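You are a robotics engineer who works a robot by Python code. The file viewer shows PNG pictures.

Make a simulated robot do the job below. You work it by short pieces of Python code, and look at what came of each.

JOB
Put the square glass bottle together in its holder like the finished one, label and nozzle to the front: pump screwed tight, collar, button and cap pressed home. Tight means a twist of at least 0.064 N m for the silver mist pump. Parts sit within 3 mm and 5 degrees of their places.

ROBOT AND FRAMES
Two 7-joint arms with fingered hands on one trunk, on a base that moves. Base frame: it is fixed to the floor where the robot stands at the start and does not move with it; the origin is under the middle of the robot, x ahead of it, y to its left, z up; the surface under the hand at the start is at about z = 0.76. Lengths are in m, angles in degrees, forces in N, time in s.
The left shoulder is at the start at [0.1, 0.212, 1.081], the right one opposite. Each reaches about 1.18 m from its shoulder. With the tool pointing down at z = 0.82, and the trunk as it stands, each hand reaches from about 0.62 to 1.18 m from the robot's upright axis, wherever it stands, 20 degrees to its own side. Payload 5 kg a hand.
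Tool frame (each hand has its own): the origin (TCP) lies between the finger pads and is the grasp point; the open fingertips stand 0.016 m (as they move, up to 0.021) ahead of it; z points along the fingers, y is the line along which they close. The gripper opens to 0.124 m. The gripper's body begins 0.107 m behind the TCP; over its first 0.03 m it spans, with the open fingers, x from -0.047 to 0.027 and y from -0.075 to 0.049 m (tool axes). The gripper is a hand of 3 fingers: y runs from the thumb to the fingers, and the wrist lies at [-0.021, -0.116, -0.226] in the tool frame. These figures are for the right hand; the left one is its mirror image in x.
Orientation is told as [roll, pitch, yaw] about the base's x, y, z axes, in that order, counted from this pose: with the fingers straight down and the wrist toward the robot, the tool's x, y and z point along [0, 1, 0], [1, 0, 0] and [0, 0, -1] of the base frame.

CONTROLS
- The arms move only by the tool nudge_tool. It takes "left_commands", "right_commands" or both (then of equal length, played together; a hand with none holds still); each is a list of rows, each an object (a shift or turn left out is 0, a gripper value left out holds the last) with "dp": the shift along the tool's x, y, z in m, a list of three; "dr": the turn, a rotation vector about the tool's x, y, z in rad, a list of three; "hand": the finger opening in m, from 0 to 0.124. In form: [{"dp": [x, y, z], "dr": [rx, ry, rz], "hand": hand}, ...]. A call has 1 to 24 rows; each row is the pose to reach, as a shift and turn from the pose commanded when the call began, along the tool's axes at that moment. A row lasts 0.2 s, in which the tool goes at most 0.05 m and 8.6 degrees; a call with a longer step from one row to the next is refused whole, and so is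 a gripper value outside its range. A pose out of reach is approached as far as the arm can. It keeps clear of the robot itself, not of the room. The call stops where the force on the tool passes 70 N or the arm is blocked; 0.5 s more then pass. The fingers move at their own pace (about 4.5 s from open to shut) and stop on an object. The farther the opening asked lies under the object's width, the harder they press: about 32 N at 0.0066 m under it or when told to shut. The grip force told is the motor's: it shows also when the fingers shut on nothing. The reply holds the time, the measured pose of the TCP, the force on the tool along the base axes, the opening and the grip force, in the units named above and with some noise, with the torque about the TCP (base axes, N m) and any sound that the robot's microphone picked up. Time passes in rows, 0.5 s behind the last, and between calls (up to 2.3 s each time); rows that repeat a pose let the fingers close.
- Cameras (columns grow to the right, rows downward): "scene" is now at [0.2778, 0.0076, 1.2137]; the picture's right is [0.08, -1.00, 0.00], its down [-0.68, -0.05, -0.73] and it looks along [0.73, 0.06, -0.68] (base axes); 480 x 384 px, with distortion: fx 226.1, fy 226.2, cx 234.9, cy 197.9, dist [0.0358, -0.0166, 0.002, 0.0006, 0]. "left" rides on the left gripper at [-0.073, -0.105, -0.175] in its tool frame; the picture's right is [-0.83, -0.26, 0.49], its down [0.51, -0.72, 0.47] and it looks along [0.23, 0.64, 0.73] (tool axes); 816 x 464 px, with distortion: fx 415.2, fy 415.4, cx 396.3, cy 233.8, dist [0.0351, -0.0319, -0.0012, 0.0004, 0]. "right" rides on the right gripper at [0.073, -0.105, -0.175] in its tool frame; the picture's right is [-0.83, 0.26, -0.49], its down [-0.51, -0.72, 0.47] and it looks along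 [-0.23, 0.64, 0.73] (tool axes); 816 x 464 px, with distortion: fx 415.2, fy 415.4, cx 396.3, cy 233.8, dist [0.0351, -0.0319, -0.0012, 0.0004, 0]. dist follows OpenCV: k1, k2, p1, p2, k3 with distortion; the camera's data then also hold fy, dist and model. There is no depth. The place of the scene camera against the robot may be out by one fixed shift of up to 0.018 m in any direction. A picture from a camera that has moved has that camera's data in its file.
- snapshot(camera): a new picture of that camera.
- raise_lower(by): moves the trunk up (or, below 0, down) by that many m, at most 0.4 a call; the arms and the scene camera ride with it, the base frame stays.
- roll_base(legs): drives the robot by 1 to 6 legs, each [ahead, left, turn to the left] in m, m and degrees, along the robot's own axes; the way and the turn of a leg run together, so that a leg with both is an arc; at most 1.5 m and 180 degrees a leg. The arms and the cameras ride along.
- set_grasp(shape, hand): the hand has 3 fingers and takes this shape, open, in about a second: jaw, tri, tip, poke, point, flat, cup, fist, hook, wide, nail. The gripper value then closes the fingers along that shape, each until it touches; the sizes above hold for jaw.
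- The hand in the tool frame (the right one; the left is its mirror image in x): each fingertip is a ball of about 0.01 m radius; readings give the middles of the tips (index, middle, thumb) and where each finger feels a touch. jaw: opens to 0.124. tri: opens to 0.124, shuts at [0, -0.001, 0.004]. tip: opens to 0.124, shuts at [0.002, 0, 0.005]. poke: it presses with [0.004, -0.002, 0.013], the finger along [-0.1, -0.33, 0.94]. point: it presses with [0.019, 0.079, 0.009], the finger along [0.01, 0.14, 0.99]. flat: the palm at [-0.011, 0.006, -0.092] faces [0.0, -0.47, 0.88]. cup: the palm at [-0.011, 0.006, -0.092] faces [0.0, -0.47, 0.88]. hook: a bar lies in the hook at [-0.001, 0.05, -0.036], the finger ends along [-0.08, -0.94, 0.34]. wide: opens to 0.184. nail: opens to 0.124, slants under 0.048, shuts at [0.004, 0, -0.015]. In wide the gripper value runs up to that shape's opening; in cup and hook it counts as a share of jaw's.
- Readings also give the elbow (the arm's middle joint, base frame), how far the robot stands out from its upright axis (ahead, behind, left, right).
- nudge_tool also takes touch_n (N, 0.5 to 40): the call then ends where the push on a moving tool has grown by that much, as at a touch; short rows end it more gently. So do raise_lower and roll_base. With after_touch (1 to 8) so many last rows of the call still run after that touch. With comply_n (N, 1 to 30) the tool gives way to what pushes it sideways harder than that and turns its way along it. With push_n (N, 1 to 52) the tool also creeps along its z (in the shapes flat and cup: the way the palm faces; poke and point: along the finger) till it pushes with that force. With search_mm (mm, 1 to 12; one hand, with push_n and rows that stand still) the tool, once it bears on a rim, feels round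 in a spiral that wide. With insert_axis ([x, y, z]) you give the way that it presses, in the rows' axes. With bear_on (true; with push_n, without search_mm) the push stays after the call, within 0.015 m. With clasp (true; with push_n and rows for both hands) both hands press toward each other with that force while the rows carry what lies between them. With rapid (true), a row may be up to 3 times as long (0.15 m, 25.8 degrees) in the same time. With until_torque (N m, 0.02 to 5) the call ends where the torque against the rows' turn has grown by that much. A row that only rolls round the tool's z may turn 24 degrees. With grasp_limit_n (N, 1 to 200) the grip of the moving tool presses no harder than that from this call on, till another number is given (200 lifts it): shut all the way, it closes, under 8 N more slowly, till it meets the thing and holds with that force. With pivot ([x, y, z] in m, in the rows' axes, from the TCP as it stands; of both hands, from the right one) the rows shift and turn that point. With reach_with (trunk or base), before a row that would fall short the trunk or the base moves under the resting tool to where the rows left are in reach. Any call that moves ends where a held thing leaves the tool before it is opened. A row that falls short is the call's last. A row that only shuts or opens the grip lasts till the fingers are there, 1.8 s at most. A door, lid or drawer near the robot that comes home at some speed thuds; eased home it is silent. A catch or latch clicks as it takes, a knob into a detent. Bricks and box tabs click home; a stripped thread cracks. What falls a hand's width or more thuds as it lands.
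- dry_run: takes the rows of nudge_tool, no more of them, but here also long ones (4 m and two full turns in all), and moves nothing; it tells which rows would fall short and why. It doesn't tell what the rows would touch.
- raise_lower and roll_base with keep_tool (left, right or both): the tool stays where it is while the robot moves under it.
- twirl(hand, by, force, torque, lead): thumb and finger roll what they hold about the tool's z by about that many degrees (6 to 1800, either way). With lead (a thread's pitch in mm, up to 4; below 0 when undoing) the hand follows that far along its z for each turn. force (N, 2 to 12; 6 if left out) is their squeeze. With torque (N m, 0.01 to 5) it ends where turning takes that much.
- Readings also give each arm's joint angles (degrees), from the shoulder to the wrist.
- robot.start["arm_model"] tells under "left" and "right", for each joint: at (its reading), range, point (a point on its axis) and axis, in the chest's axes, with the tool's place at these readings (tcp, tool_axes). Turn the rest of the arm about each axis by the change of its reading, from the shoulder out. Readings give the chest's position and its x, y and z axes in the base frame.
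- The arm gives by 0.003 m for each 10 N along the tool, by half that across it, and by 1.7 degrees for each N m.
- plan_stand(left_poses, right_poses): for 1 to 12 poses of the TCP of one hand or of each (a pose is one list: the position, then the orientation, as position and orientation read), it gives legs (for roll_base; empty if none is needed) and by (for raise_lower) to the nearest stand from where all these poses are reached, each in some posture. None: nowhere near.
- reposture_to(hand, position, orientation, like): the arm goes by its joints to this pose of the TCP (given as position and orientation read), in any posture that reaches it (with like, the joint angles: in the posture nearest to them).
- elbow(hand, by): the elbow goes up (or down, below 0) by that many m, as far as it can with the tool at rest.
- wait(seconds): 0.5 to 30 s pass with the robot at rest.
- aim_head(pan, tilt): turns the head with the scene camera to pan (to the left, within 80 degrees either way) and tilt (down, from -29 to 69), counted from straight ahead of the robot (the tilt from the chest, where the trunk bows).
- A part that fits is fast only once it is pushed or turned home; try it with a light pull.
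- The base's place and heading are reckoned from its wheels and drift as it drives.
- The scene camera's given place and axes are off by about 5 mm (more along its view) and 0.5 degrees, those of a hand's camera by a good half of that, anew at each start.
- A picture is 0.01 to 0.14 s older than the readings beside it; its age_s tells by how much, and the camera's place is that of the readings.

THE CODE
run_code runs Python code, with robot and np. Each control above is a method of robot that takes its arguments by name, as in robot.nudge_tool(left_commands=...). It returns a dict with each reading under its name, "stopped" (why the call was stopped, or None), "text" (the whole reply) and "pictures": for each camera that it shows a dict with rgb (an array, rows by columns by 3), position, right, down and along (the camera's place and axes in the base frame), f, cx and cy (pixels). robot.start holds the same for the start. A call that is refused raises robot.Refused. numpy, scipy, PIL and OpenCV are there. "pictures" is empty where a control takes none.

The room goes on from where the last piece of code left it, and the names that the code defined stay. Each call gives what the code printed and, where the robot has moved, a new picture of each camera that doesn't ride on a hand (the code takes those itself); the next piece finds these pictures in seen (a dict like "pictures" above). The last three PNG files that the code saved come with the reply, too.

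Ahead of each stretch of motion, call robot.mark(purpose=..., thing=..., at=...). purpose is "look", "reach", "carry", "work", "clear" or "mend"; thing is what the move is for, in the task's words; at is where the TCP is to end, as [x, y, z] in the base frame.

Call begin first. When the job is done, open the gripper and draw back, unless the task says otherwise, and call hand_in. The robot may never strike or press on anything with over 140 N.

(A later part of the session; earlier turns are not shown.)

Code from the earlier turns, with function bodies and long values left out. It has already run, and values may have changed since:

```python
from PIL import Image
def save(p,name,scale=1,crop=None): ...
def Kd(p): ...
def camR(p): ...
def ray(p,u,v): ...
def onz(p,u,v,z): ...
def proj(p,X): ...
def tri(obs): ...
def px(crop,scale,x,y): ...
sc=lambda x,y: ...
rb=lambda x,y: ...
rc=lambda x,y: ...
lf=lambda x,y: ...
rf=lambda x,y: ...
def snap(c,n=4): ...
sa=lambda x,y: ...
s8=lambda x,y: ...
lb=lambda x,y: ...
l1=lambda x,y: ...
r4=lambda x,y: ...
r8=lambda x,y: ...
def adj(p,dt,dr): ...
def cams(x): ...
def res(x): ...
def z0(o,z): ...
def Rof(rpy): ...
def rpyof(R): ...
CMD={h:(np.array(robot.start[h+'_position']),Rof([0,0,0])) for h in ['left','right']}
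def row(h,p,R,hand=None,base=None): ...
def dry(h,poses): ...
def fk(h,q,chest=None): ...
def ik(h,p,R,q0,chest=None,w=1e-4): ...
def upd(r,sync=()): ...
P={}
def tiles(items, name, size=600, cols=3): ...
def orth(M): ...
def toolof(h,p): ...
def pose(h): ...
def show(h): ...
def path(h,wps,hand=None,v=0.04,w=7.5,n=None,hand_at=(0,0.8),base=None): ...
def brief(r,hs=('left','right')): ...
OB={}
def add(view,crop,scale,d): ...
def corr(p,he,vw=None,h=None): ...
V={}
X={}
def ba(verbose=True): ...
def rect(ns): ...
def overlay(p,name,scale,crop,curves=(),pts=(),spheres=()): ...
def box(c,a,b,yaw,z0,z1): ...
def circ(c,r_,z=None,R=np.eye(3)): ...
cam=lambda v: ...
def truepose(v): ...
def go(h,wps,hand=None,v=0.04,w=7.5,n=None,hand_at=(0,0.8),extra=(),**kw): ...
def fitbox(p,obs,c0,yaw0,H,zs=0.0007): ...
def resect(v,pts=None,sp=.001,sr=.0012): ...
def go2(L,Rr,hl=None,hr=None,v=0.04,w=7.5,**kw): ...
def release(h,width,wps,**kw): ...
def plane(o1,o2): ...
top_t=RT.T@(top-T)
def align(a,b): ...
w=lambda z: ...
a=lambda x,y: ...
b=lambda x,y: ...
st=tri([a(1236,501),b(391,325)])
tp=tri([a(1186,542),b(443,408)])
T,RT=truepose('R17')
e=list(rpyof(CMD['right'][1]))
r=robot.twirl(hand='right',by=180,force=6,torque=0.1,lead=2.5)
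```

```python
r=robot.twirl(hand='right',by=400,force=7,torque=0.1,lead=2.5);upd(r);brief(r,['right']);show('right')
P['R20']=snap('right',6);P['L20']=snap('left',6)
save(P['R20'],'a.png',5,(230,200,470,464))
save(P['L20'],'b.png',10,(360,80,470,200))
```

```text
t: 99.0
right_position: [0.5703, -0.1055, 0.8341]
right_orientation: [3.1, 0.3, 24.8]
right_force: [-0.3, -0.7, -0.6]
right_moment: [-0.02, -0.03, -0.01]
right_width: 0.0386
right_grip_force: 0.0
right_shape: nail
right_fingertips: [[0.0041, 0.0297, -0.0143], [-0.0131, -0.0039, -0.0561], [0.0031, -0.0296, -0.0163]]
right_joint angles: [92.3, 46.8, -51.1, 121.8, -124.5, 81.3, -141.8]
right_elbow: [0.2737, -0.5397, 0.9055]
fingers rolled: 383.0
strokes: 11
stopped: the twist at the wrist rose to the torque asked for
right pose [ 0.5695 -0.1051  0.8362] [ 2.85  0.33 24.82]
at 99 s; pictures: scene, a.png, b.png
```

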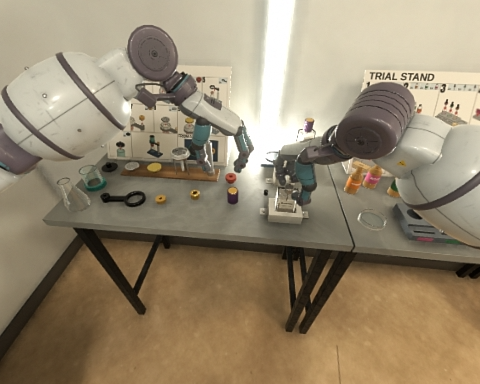

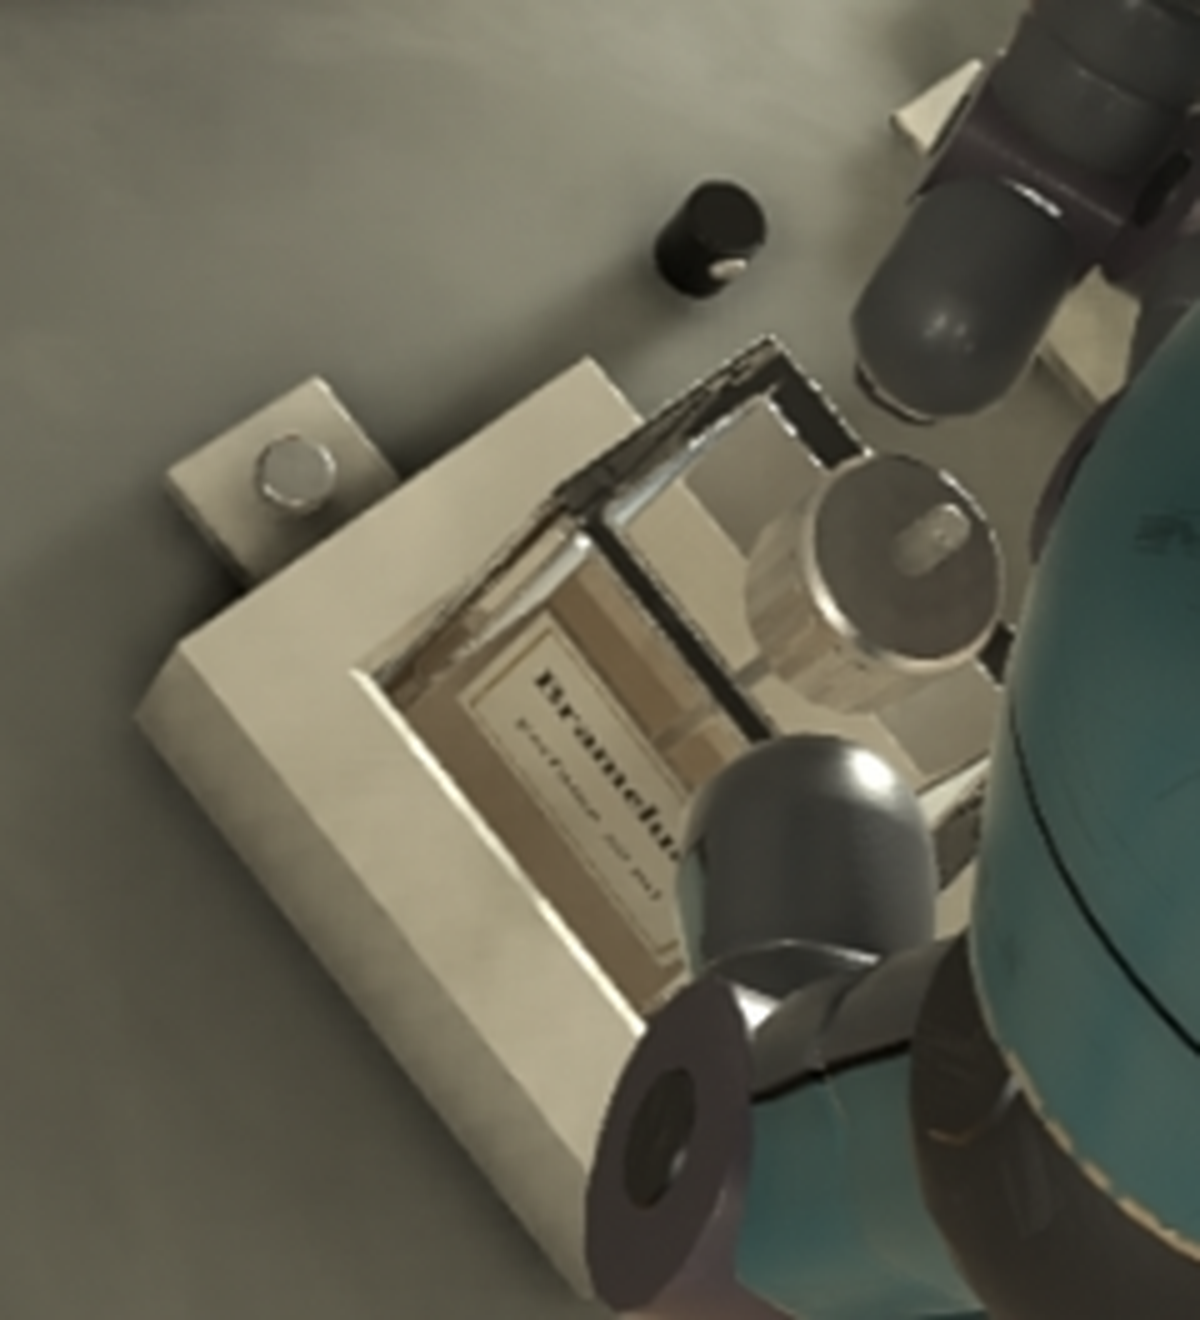

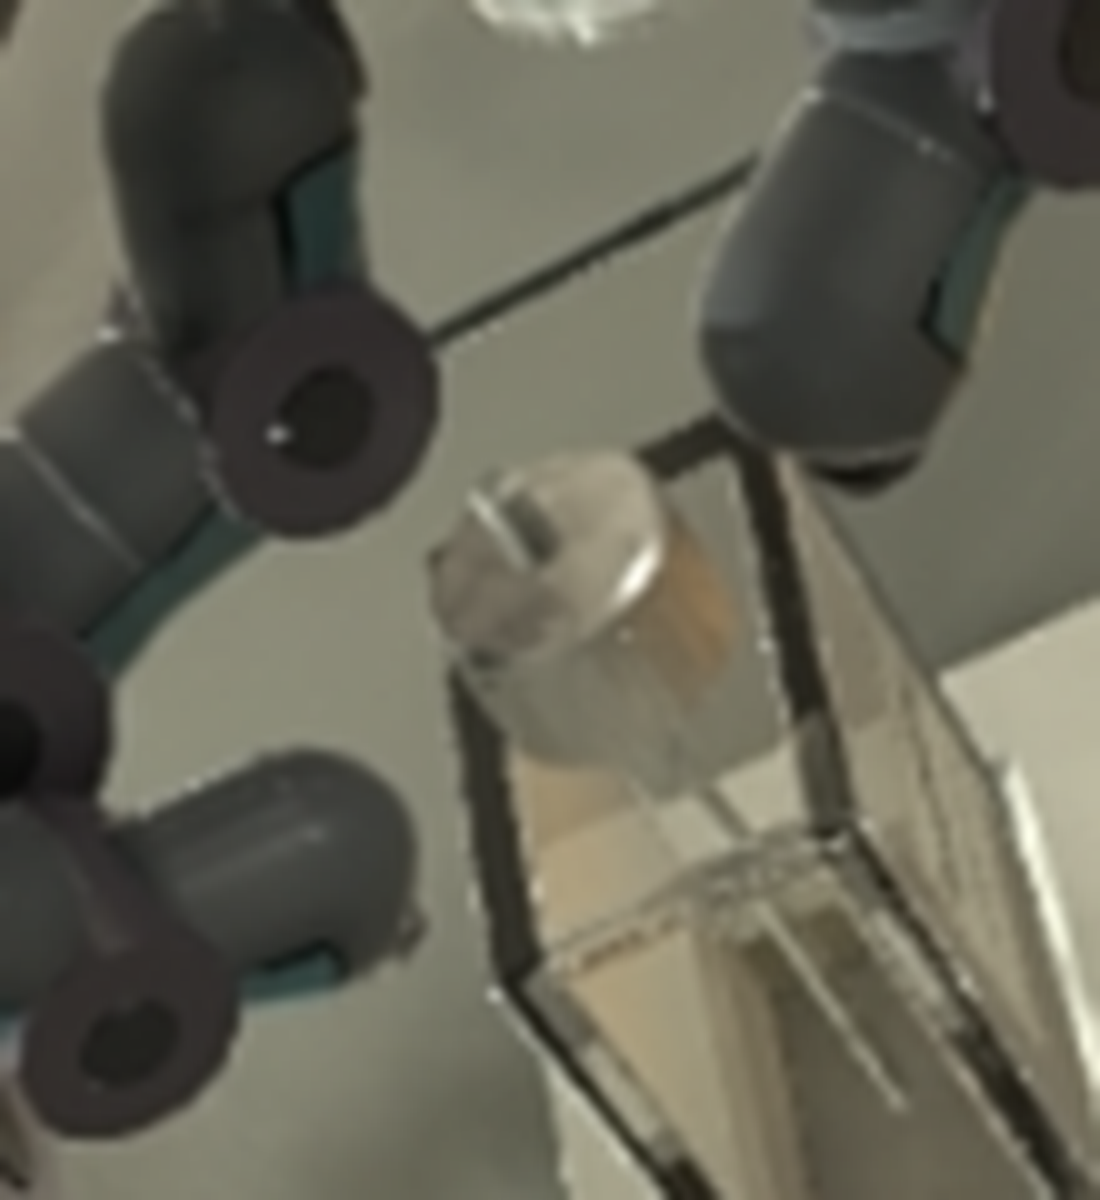

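```python
add('R20',(230,200),5,dict(hFL=(590,352),hNL=(180,646),ht3=(319,372),ht4=(161,476),hscrL=(296,471),pNL=(350,669),tab4=(889,119),button=(727,220)))
add('R18',(230,200),5,dict(hFL=(573,361),hNL=(161,653),hNR=(644,1272),ht3=(304,378),ht4=(148,481),hscrL=(280,477),pNL=(331,677),tab4=(877,125),button=(712,226)))
resect('R20');resect('R18')
a=lambda x,y:(V['R18'],)+px((230,200),5,x,y)
print('before',tri([a(930,519),b(468,458)]),tri([a(888,553),b(519,535)]))
a=lambda x,y:(V['R20'],)+px((230,200),5,x,y)
st=tri([a(947,524),b(493,488)]);tp=tri([a(903,563),b(545,562)]);print('stem',st,'top',tp)
print('qFL',tri([a(771,332),b(499,992)]))
for q in [a(771,332),a(550,497),b(499,992)]: print(onz(*q,.8395))
print(onz(*b(906,1106),tp[0][2]-.0755))
c=tp[0];cv=[circ(c,.0104),circ(c,.0104,c[2]-.0135),circ(c,.002,c[2]+.008)]
overlay(V['R20'],'a.png',12,(360,270,450,360),curves=cv);overlay(V['L16'],'b.png',14,(390,110,450,185),curves=cv)
print(X['fincap'])
# finished bottle's shoulder
save(P['L4'],'c.png',8,(220,45,370,175))
```

```text
R20 corr [ 1.2 -0.4 -0.8 -0.3 -0.3 -0.3] cost 13.3 [ 0.5708 -0.1055  0.8354] [ 2.83  0.32 24.8 ]
R18 corr [-0.6 -0.5 -1.6 -0.1 -0.3 -1.5] cost 15.4 [ 0.5716 -0.1065  0.8394] [ 2.9   0.78 24.92]
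before (array([ 0.569 , -0.1038,  0.8671]), [array([ 0.4, -0.2]), array([0.2, 0.1])]) (array([ 0.5692, -0.104 ,  0.8583]), [array([ 0.1, -0.1]), array([0.1, 0. ])])
stem (array([ 0.5689, -0.1043,  0.8632]), [array([ 0.3, -0.1]), array([0.2, 0. ])]) top (array([ 0.5689, -0.1047,  0.8542]), [array([ 0.2, -0.1]), array([0.2, 0. ])])
qFL (array([ 0.5855, -0.0793,  0.8399]), [array([-0.5,  0.2]), array([-0.4, -0.1])])
[ 0.5862 -0.0794  0.8395]
[ 0.5536 -0.0782  0.8395]
[ 0.5854 -0.0795  0.8395]
[ 0.5701 -0.1048  0.7787]
[ 0.9111 -0.2023  0.8718]
at 99 s; pictures: a.png, b.png, c.png
```

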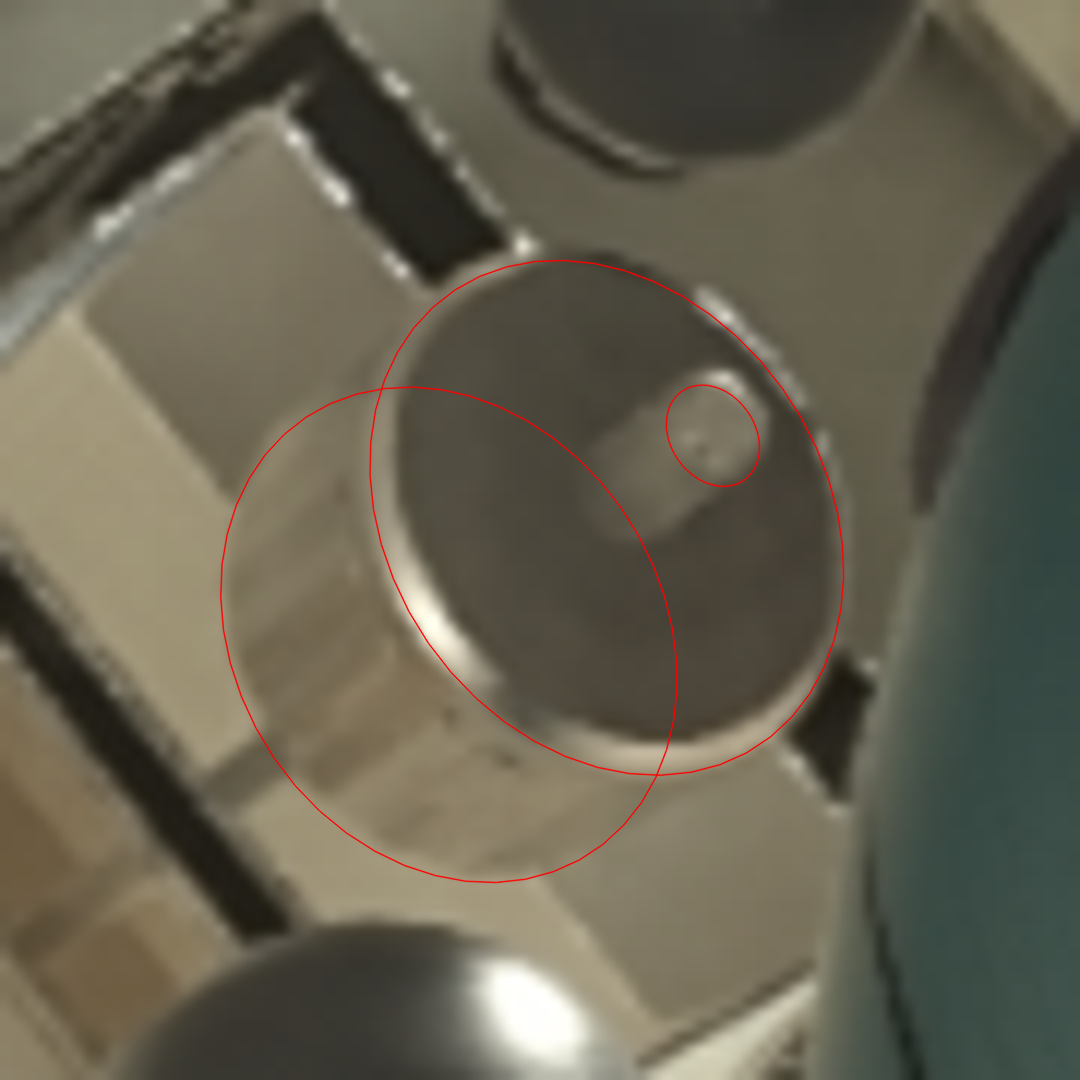

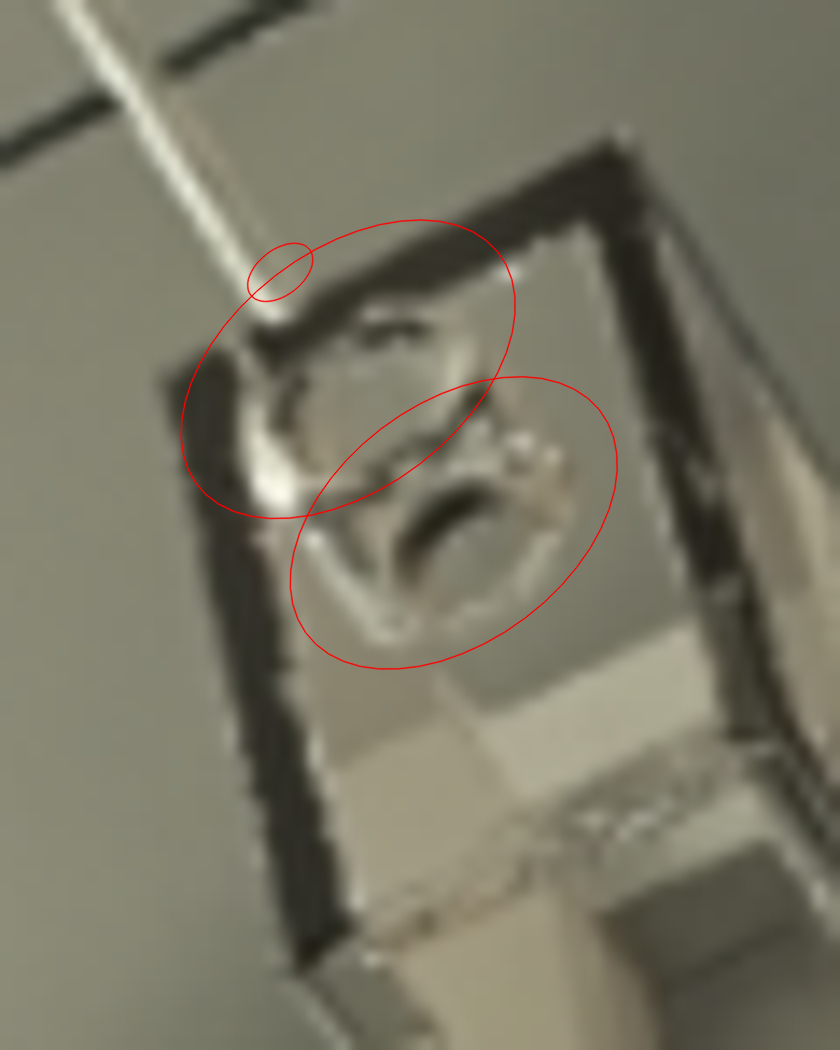

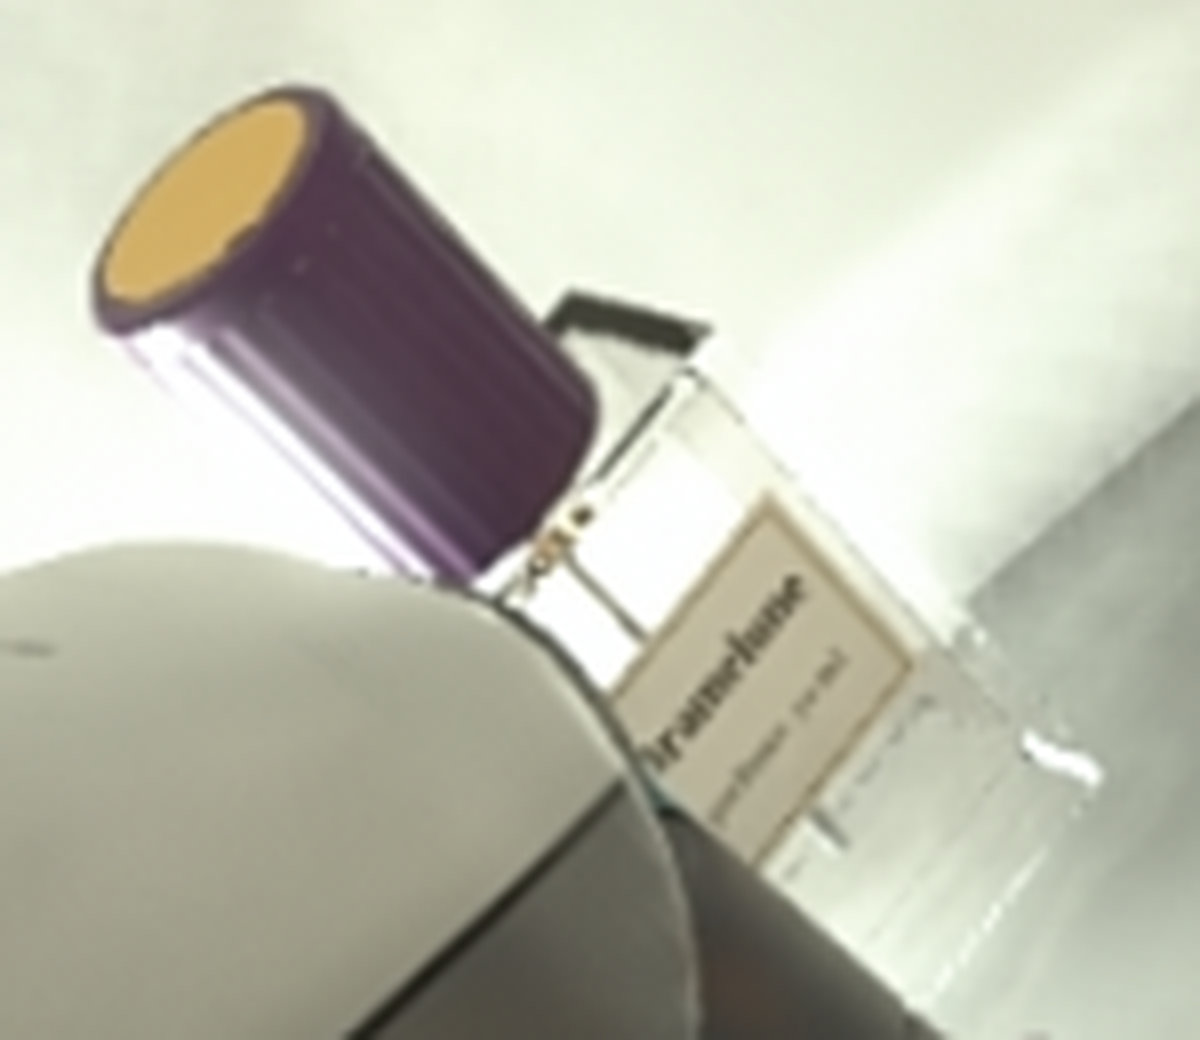

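```python
AX=np.array([0.5690,-0.1045,0.8542])
T,RT=truepose('R20');pt=RT.T@(AX-[0,0,0.003]-T);print(pt)
dp=[float(pt[0]-0.004),float(pt[1]+0.001),-0.0006];print(dp)
r=robot.nudge_tool(right_commands=[{'dp':dp,'hand':0.028},{'dp':dp,'hand':0.0},{'dp':dp},{'dp':dp}],grasp_limit_n=14);upd(r);brief(r,['right'])
dn=RT.T@[0,0,-1.]
rows=[{'dr':list(map(float,dn*np.radians(1.5*i)))} for i in range(1,17)]
r=robot.nudge_tool(right_commands=rows,pivot=[0.004,-0.001,-0.015],until_torque=0.11);upd(r);brief(r,['right'])
P['R21']=snap('right',6);save(P['R21'],'a.png',5,(230,200,470,464))
```

```text
[ 0.0024 -0.0013 -0.0157]
[-0.0015695869100861462, -0.0002748343235504105, -0.0006]
t: 101.3
right_position: [0.5717, -0.1061, 0.8359]
right_orientation: [3.1, 0.3, 24.9]
right_force: [1.6, 0.0, 0.1]
right_mean force: [0.44, 0.09, 0.2]
right_moment: [0.04, -0.01, -0.01]
right_width: 0.0121
right_grip_force: 13.5
right_shape: nail
right_fingertips: [[0.0062, 0.0134, -0.0144], [-0.0123, -0.0048, -0.0666], [0.0023, -0.0208, -0.0166]]
right_touch: [[0.0043, 0.0077, -0.0142], -, [0.0037, -0.0125, -0.0171]]
right_joint angles: [92.2, 47.0, -51.0, 121.7, -124.4, 81.1, -141.9]
right_elbow: [0.2698, -0.5398, 0.9062]
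right joints allow a turn about the tool's z of: [320.0, -20.0]
t: 104.0
right_position: [0.5716, -0.1062, 0.8359]
right_orientation: [3.1, 0.5, 14.5]
right_force: [0.4, 0.7, 1.2]
right_moment: [0.02, -0.02, 0.07]
right_width: 0.0127
right_grip_force: 14.0
right_shape: nail
right_fingertips: [[0.0062, 0.0134, -0.0144], [-0.013, -0.0018, -0.0712], [0.0018, -0.0205, -0.0158]]
right_touch: [[0.004, 0.0081, -0.0148], -, [0.0047, -0.0132, -0.0173]]
right_joint angles: [92.4, 45.7, -51.8, 123.4, -130.3, 86.6, -130.8]
right_elbow: [0.2763, -0.5328, 0.8994]
right joints allow a turn about the tool's z of: [310.0, -30.0]
stopped in row 8 (right hand): the torque grew by the amount asked; the commanded pose is now the measured one
at 104 s; pictures: scene, a.png
```

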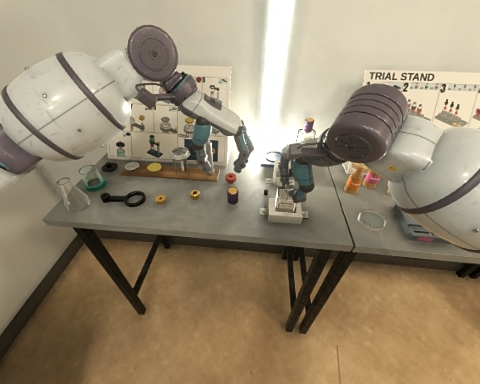

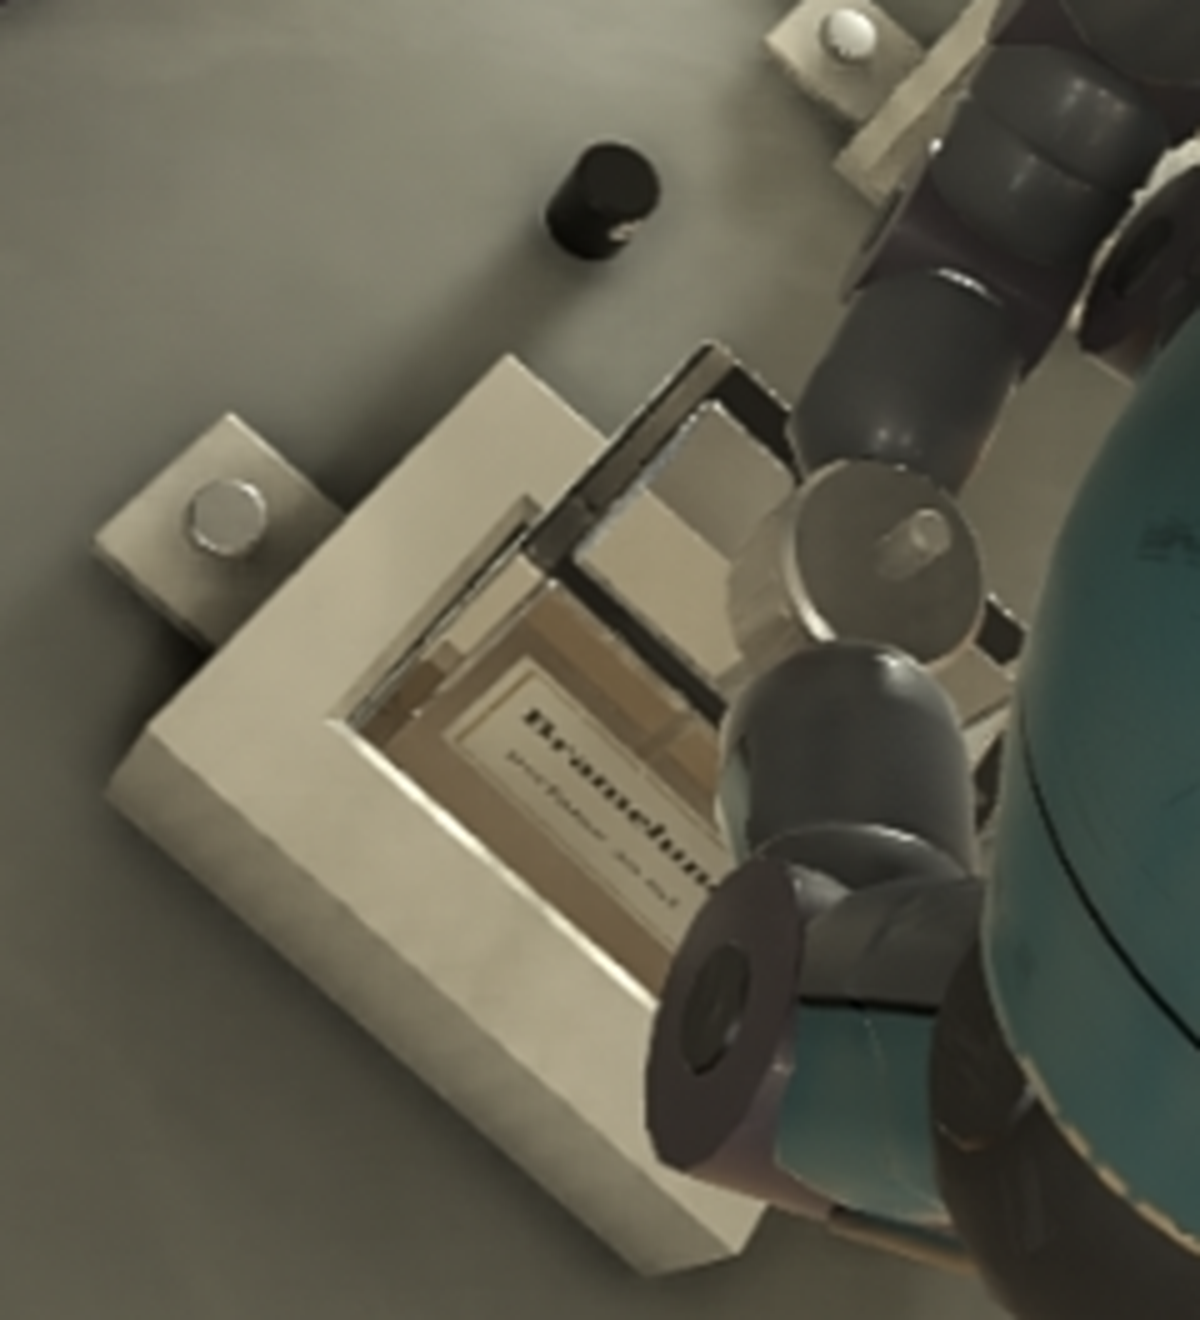

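```python
ZT=0.7615
for H in [.016]:
    cc=onz(V['L1'],*OB['collar']['L1'],ZT+H);print(cc)
cv=[circ(cc,.012),circ(cc,.012,ZT),circ(cc,.0065)]
overlay(V['L1'],'t1.png',12,(550,293,600,343),curves=cv)
overlay(V['L0'],'t2.png',12,(640,425,690,475),curves=cv)
cb_=X['button'];cv=[circ(cb_,.006),circ(cb_,.006,ZT)]
def ov(v,c,h,name,**k):
    u,w=np.round(proj(V[v],c)[0]).astype(int);overlay(V[v],name,300//h,(u-h,w-h,u+h,w+h),**k);return (u-h,w-h),300//h
ov('R8',cb_-[0,0,.005],20,'t3.png',curves=cv);ov('R20',cb_-[0,0,.005],20,'t4.png',curves=cv)
cp=X['cap'];cv=[circ(cp,.016),circ(cp,.016,ZT)]
ov('L8',cp-[0,0,.018],50,'t5.png',curves=cv);ov('L1',cp-[0,0,.018],50,'t6.png',curves=cv)
def mont(n,name,cols=3):
    im=Image.new('RGB',(600*min(cols,n),600*((n+cols-1)//cols)))
    for i in range(n): im.paste(Image.open(f't{i+1}.png'),(600*(i%cols),600*(i//cols)))
    import os
    for i in range(n): os.remove(f't{i+1}.png')
    im.save(name)
mont(6,'a.png')
```

```text
[0.6166 0.1464 0.7775]
at 104 s; pictures: a.png
```

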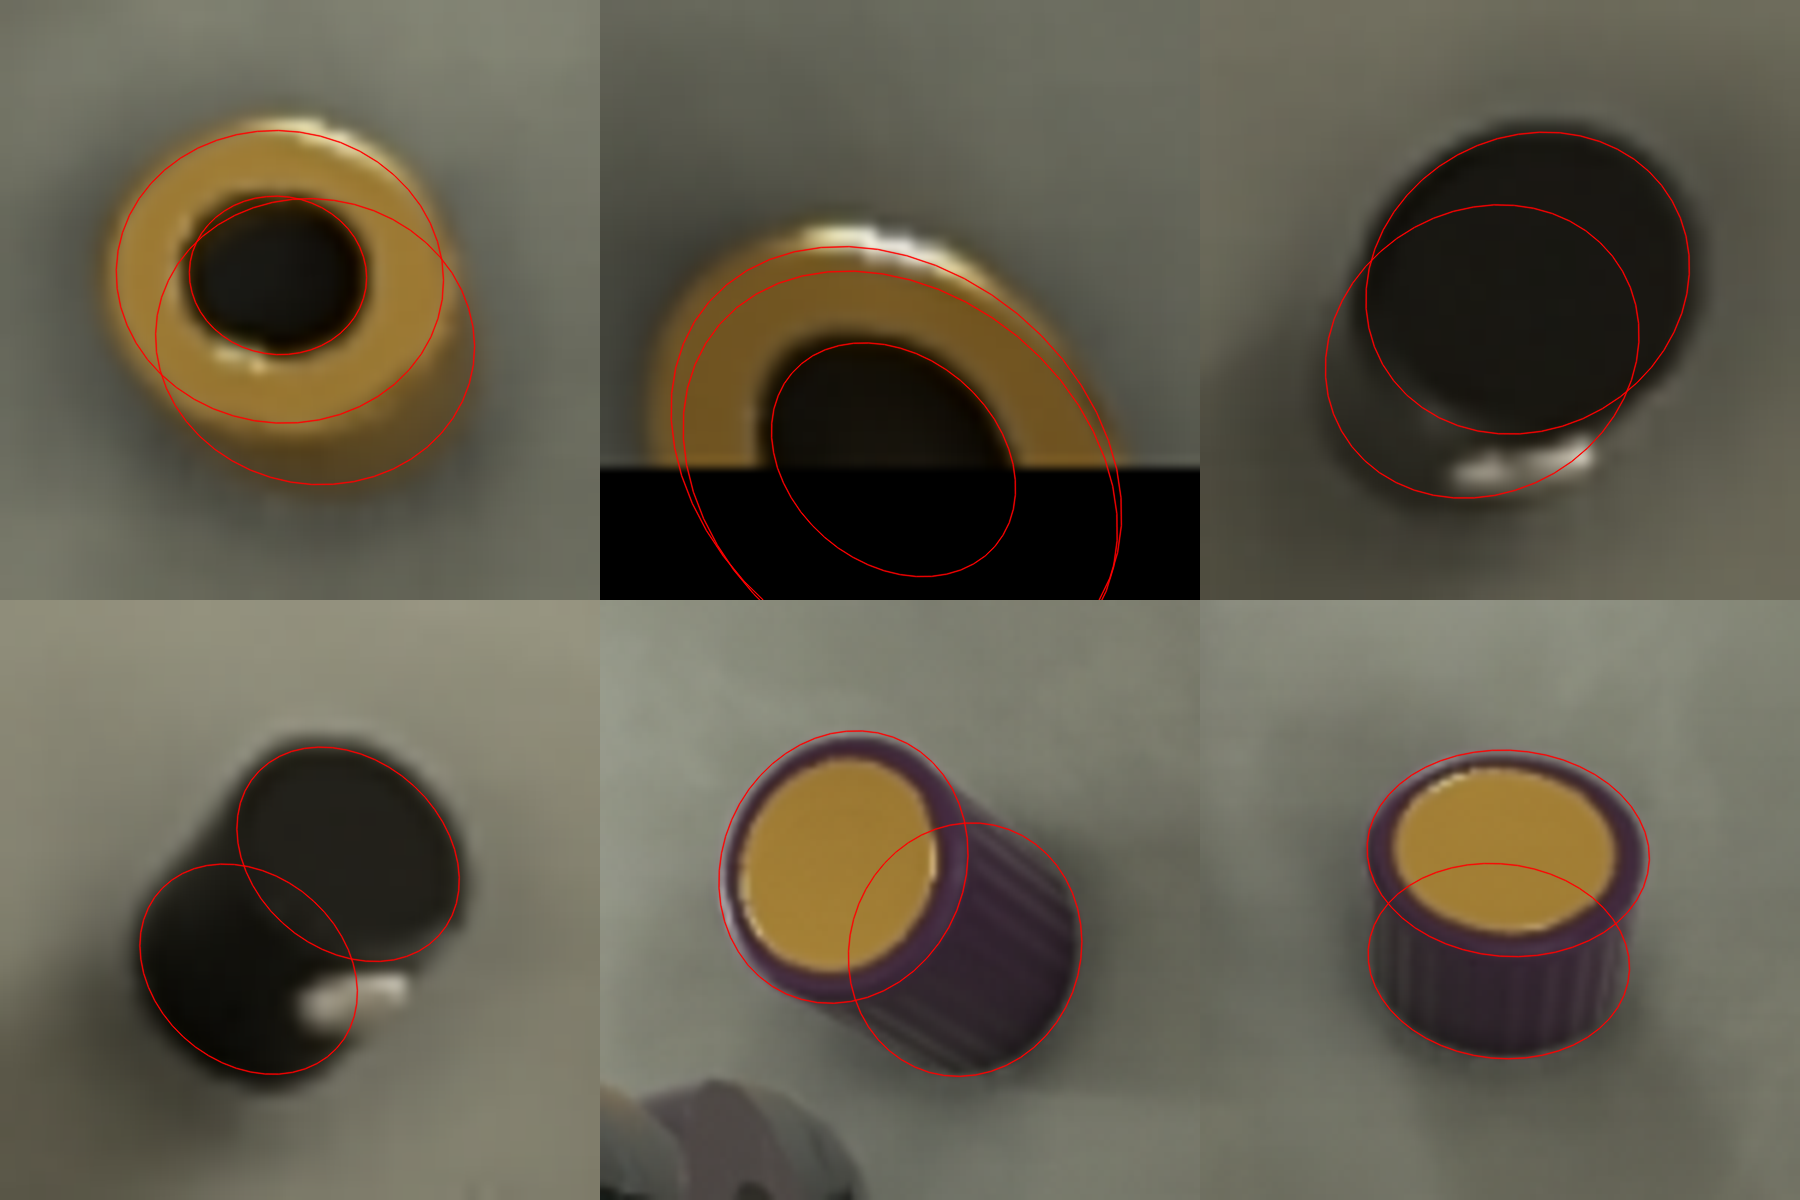

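```python
CMD['right']=(np.array([0.5716,-0.1062,0.8359]),Rof([3.0,0.5,14.5]));CMD['left']=truepose('L16')
robot.mark(purpose='clear',thing='silver mist pump',at=[0.46,-0.26,0.872])
r=release('right',0.032,[[0.5705,-0.108,0.868,1,0,16],[0.53,-0.165,0.884,0,0,20],[0.46,-0.26,0.872,0,0,25]],v=0.028)
assert not r['stopped']
robot.mark(purpose='reach',thing='collar',at=[0.62,0.147,0.758])
r=robot.set_grasp(shape='nail',hand='left');upd(r)
g=cc-Rof([0,0,-82])@[-0.0037,0,0];print(g)
r=go('left',[[0.614,0.125,0.85,0,0,-82],[g[0],g[1],0.783,0,0,-82]],hand=0.036,n=14)
P['L22']=snap('left',6);P['R22']=snap('right',6)
save(P['L22'],'l.png',2);save(P['R22'],'r.png',2)
```

```text
t: 107.5
right_position: [0.4582, -0.2615, 0.8718]
right_orientation: [-0.2, 0.1, 24.5]
right_force: [0.4, -0.2, -0.8]
right_moment: [0.0, 0.01, -0.01]
right_width: 0.0333
right_grip_force: 0.1
right_shape: nail
right_fingertips: [[0.0035, 0.0256, -0.0151], [-0.0135, -0.0049, -0.057], [0.0032, -0.0271, -0.0159]]
right_joint angles: [83.8, 75.7, -40.6, 136.5, -110.9, 70.9, -146.9]
right_elbow: [0.093, -0.671, 1.006]
right joints allow a turn about the tool's z of: [330.0, -10.0]
[0.6202 0.1469 0.7775]
t: 111.9
left_position: [0.6189, 0.148, 0.7831]
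left_orientation: [0.1, -0.2, -81.8]
left_force: [0.0, 0.5, 0.1]
left_moment: [0.0, -0.01, -0.01]
left_width: 0.0371
left_grip_force: 0.0
left_shape: nail
left_fingertips: [[-0.0038, 0.0283, -0.0153], [0.0137, -0.0043, -0.0561], [-0.0028, -0.0285, -0.0167]]
left_joint angles: [95.8, 45.8, -55.1, 97.5, 93.6, -74.5, -39.6]
left_elbow: [0.2838, 0.5324, 0.9166]
left joints allow a turn about the tool's z of: [140.0, -190.0]
left pose [0.6202 0.1465 0.7832] [ -0.    -0.3  -81.95]
at 112 s; pictures: scene, l.png, r.png
```

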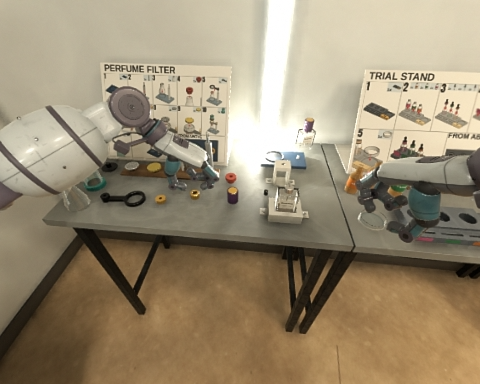

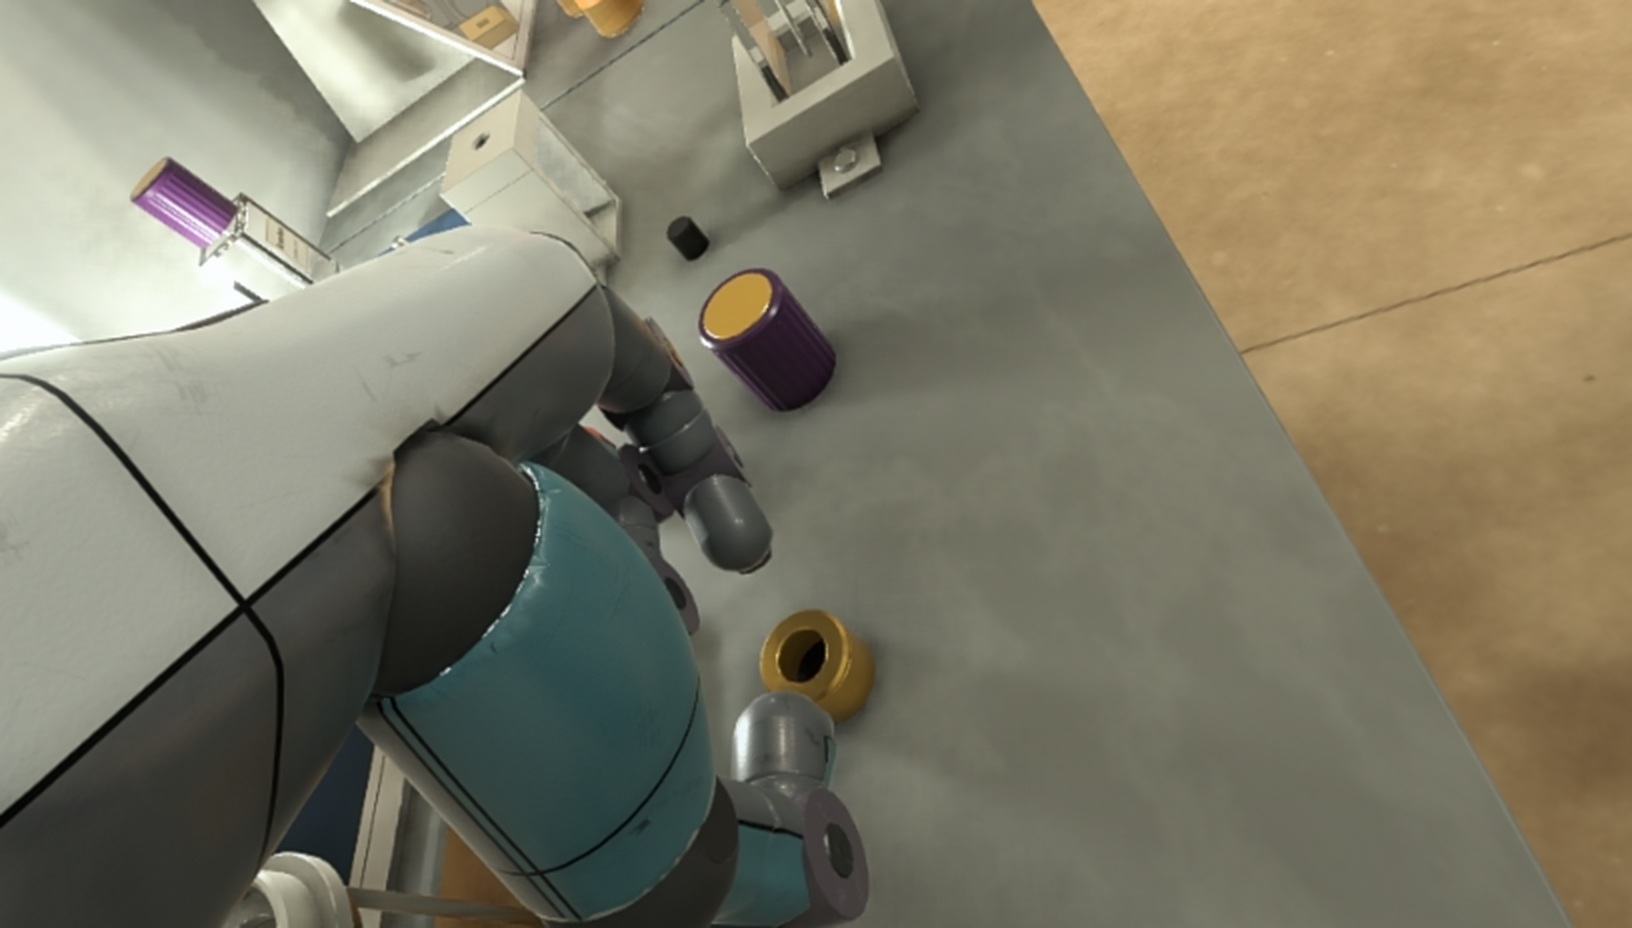

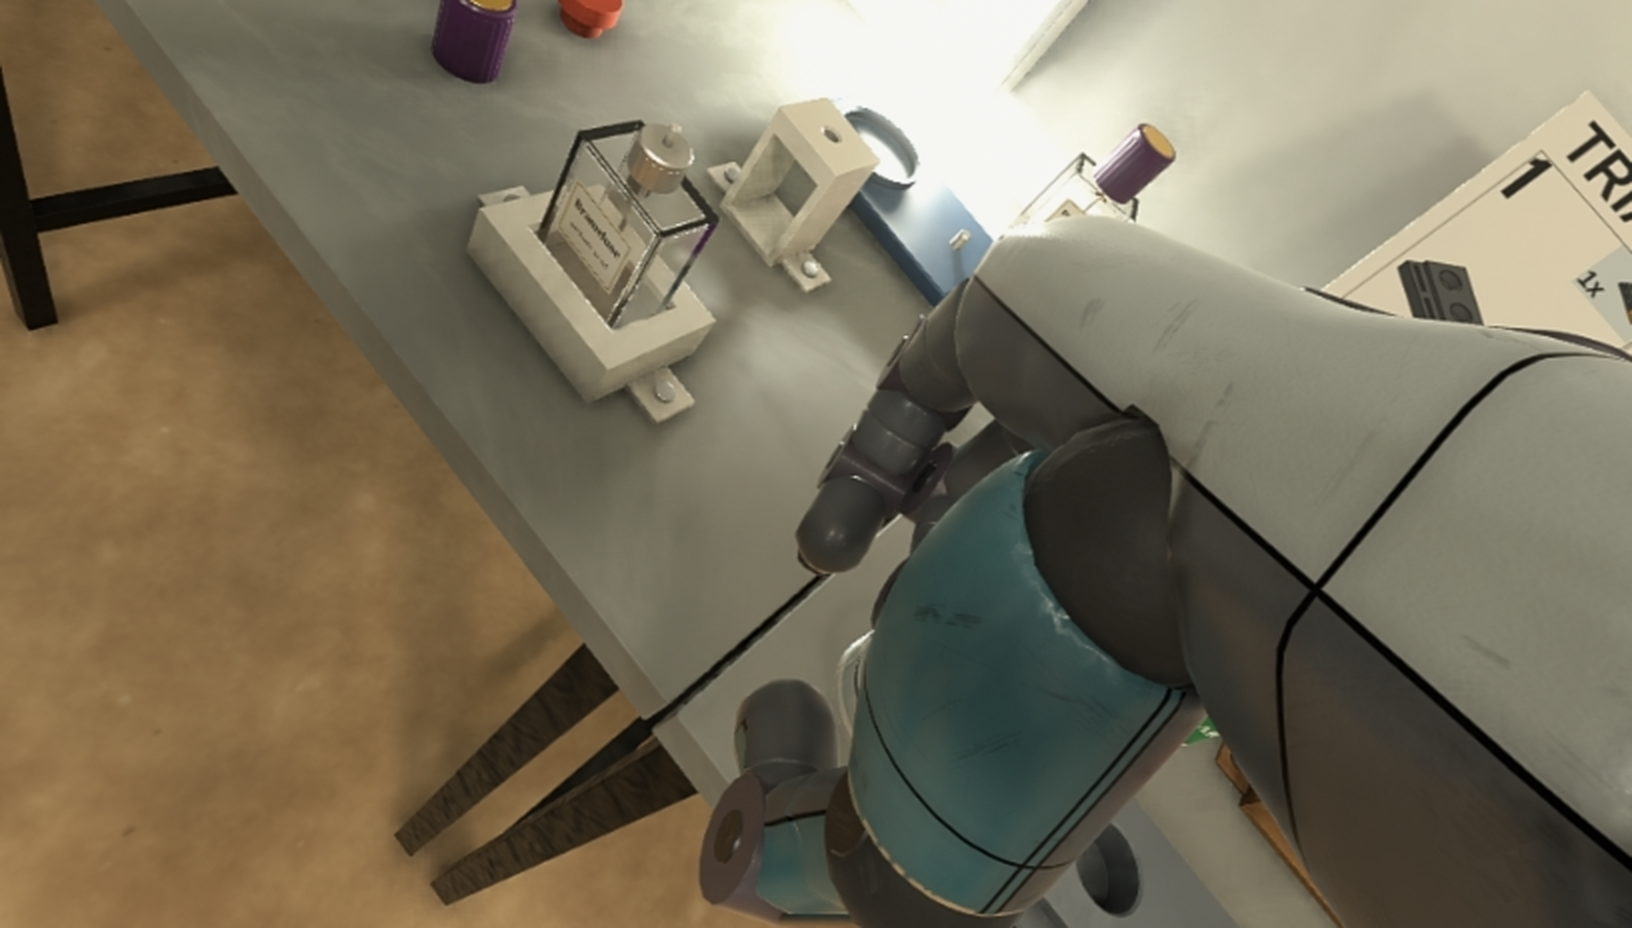

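```python
overlay(cam('L22'),'a.png',12,(365,290,455,380),curves=[circ(cc,.01275),circ(cc,.01275,ZT),circ(cc,.007)])
save(P['L22'],'b.png',6,(210,20,470,215))
save(P['R22'],'c.png',7,(225,40,450,220))
```

```text
at 112 s; pictures: a.png, b.png, c.png
```

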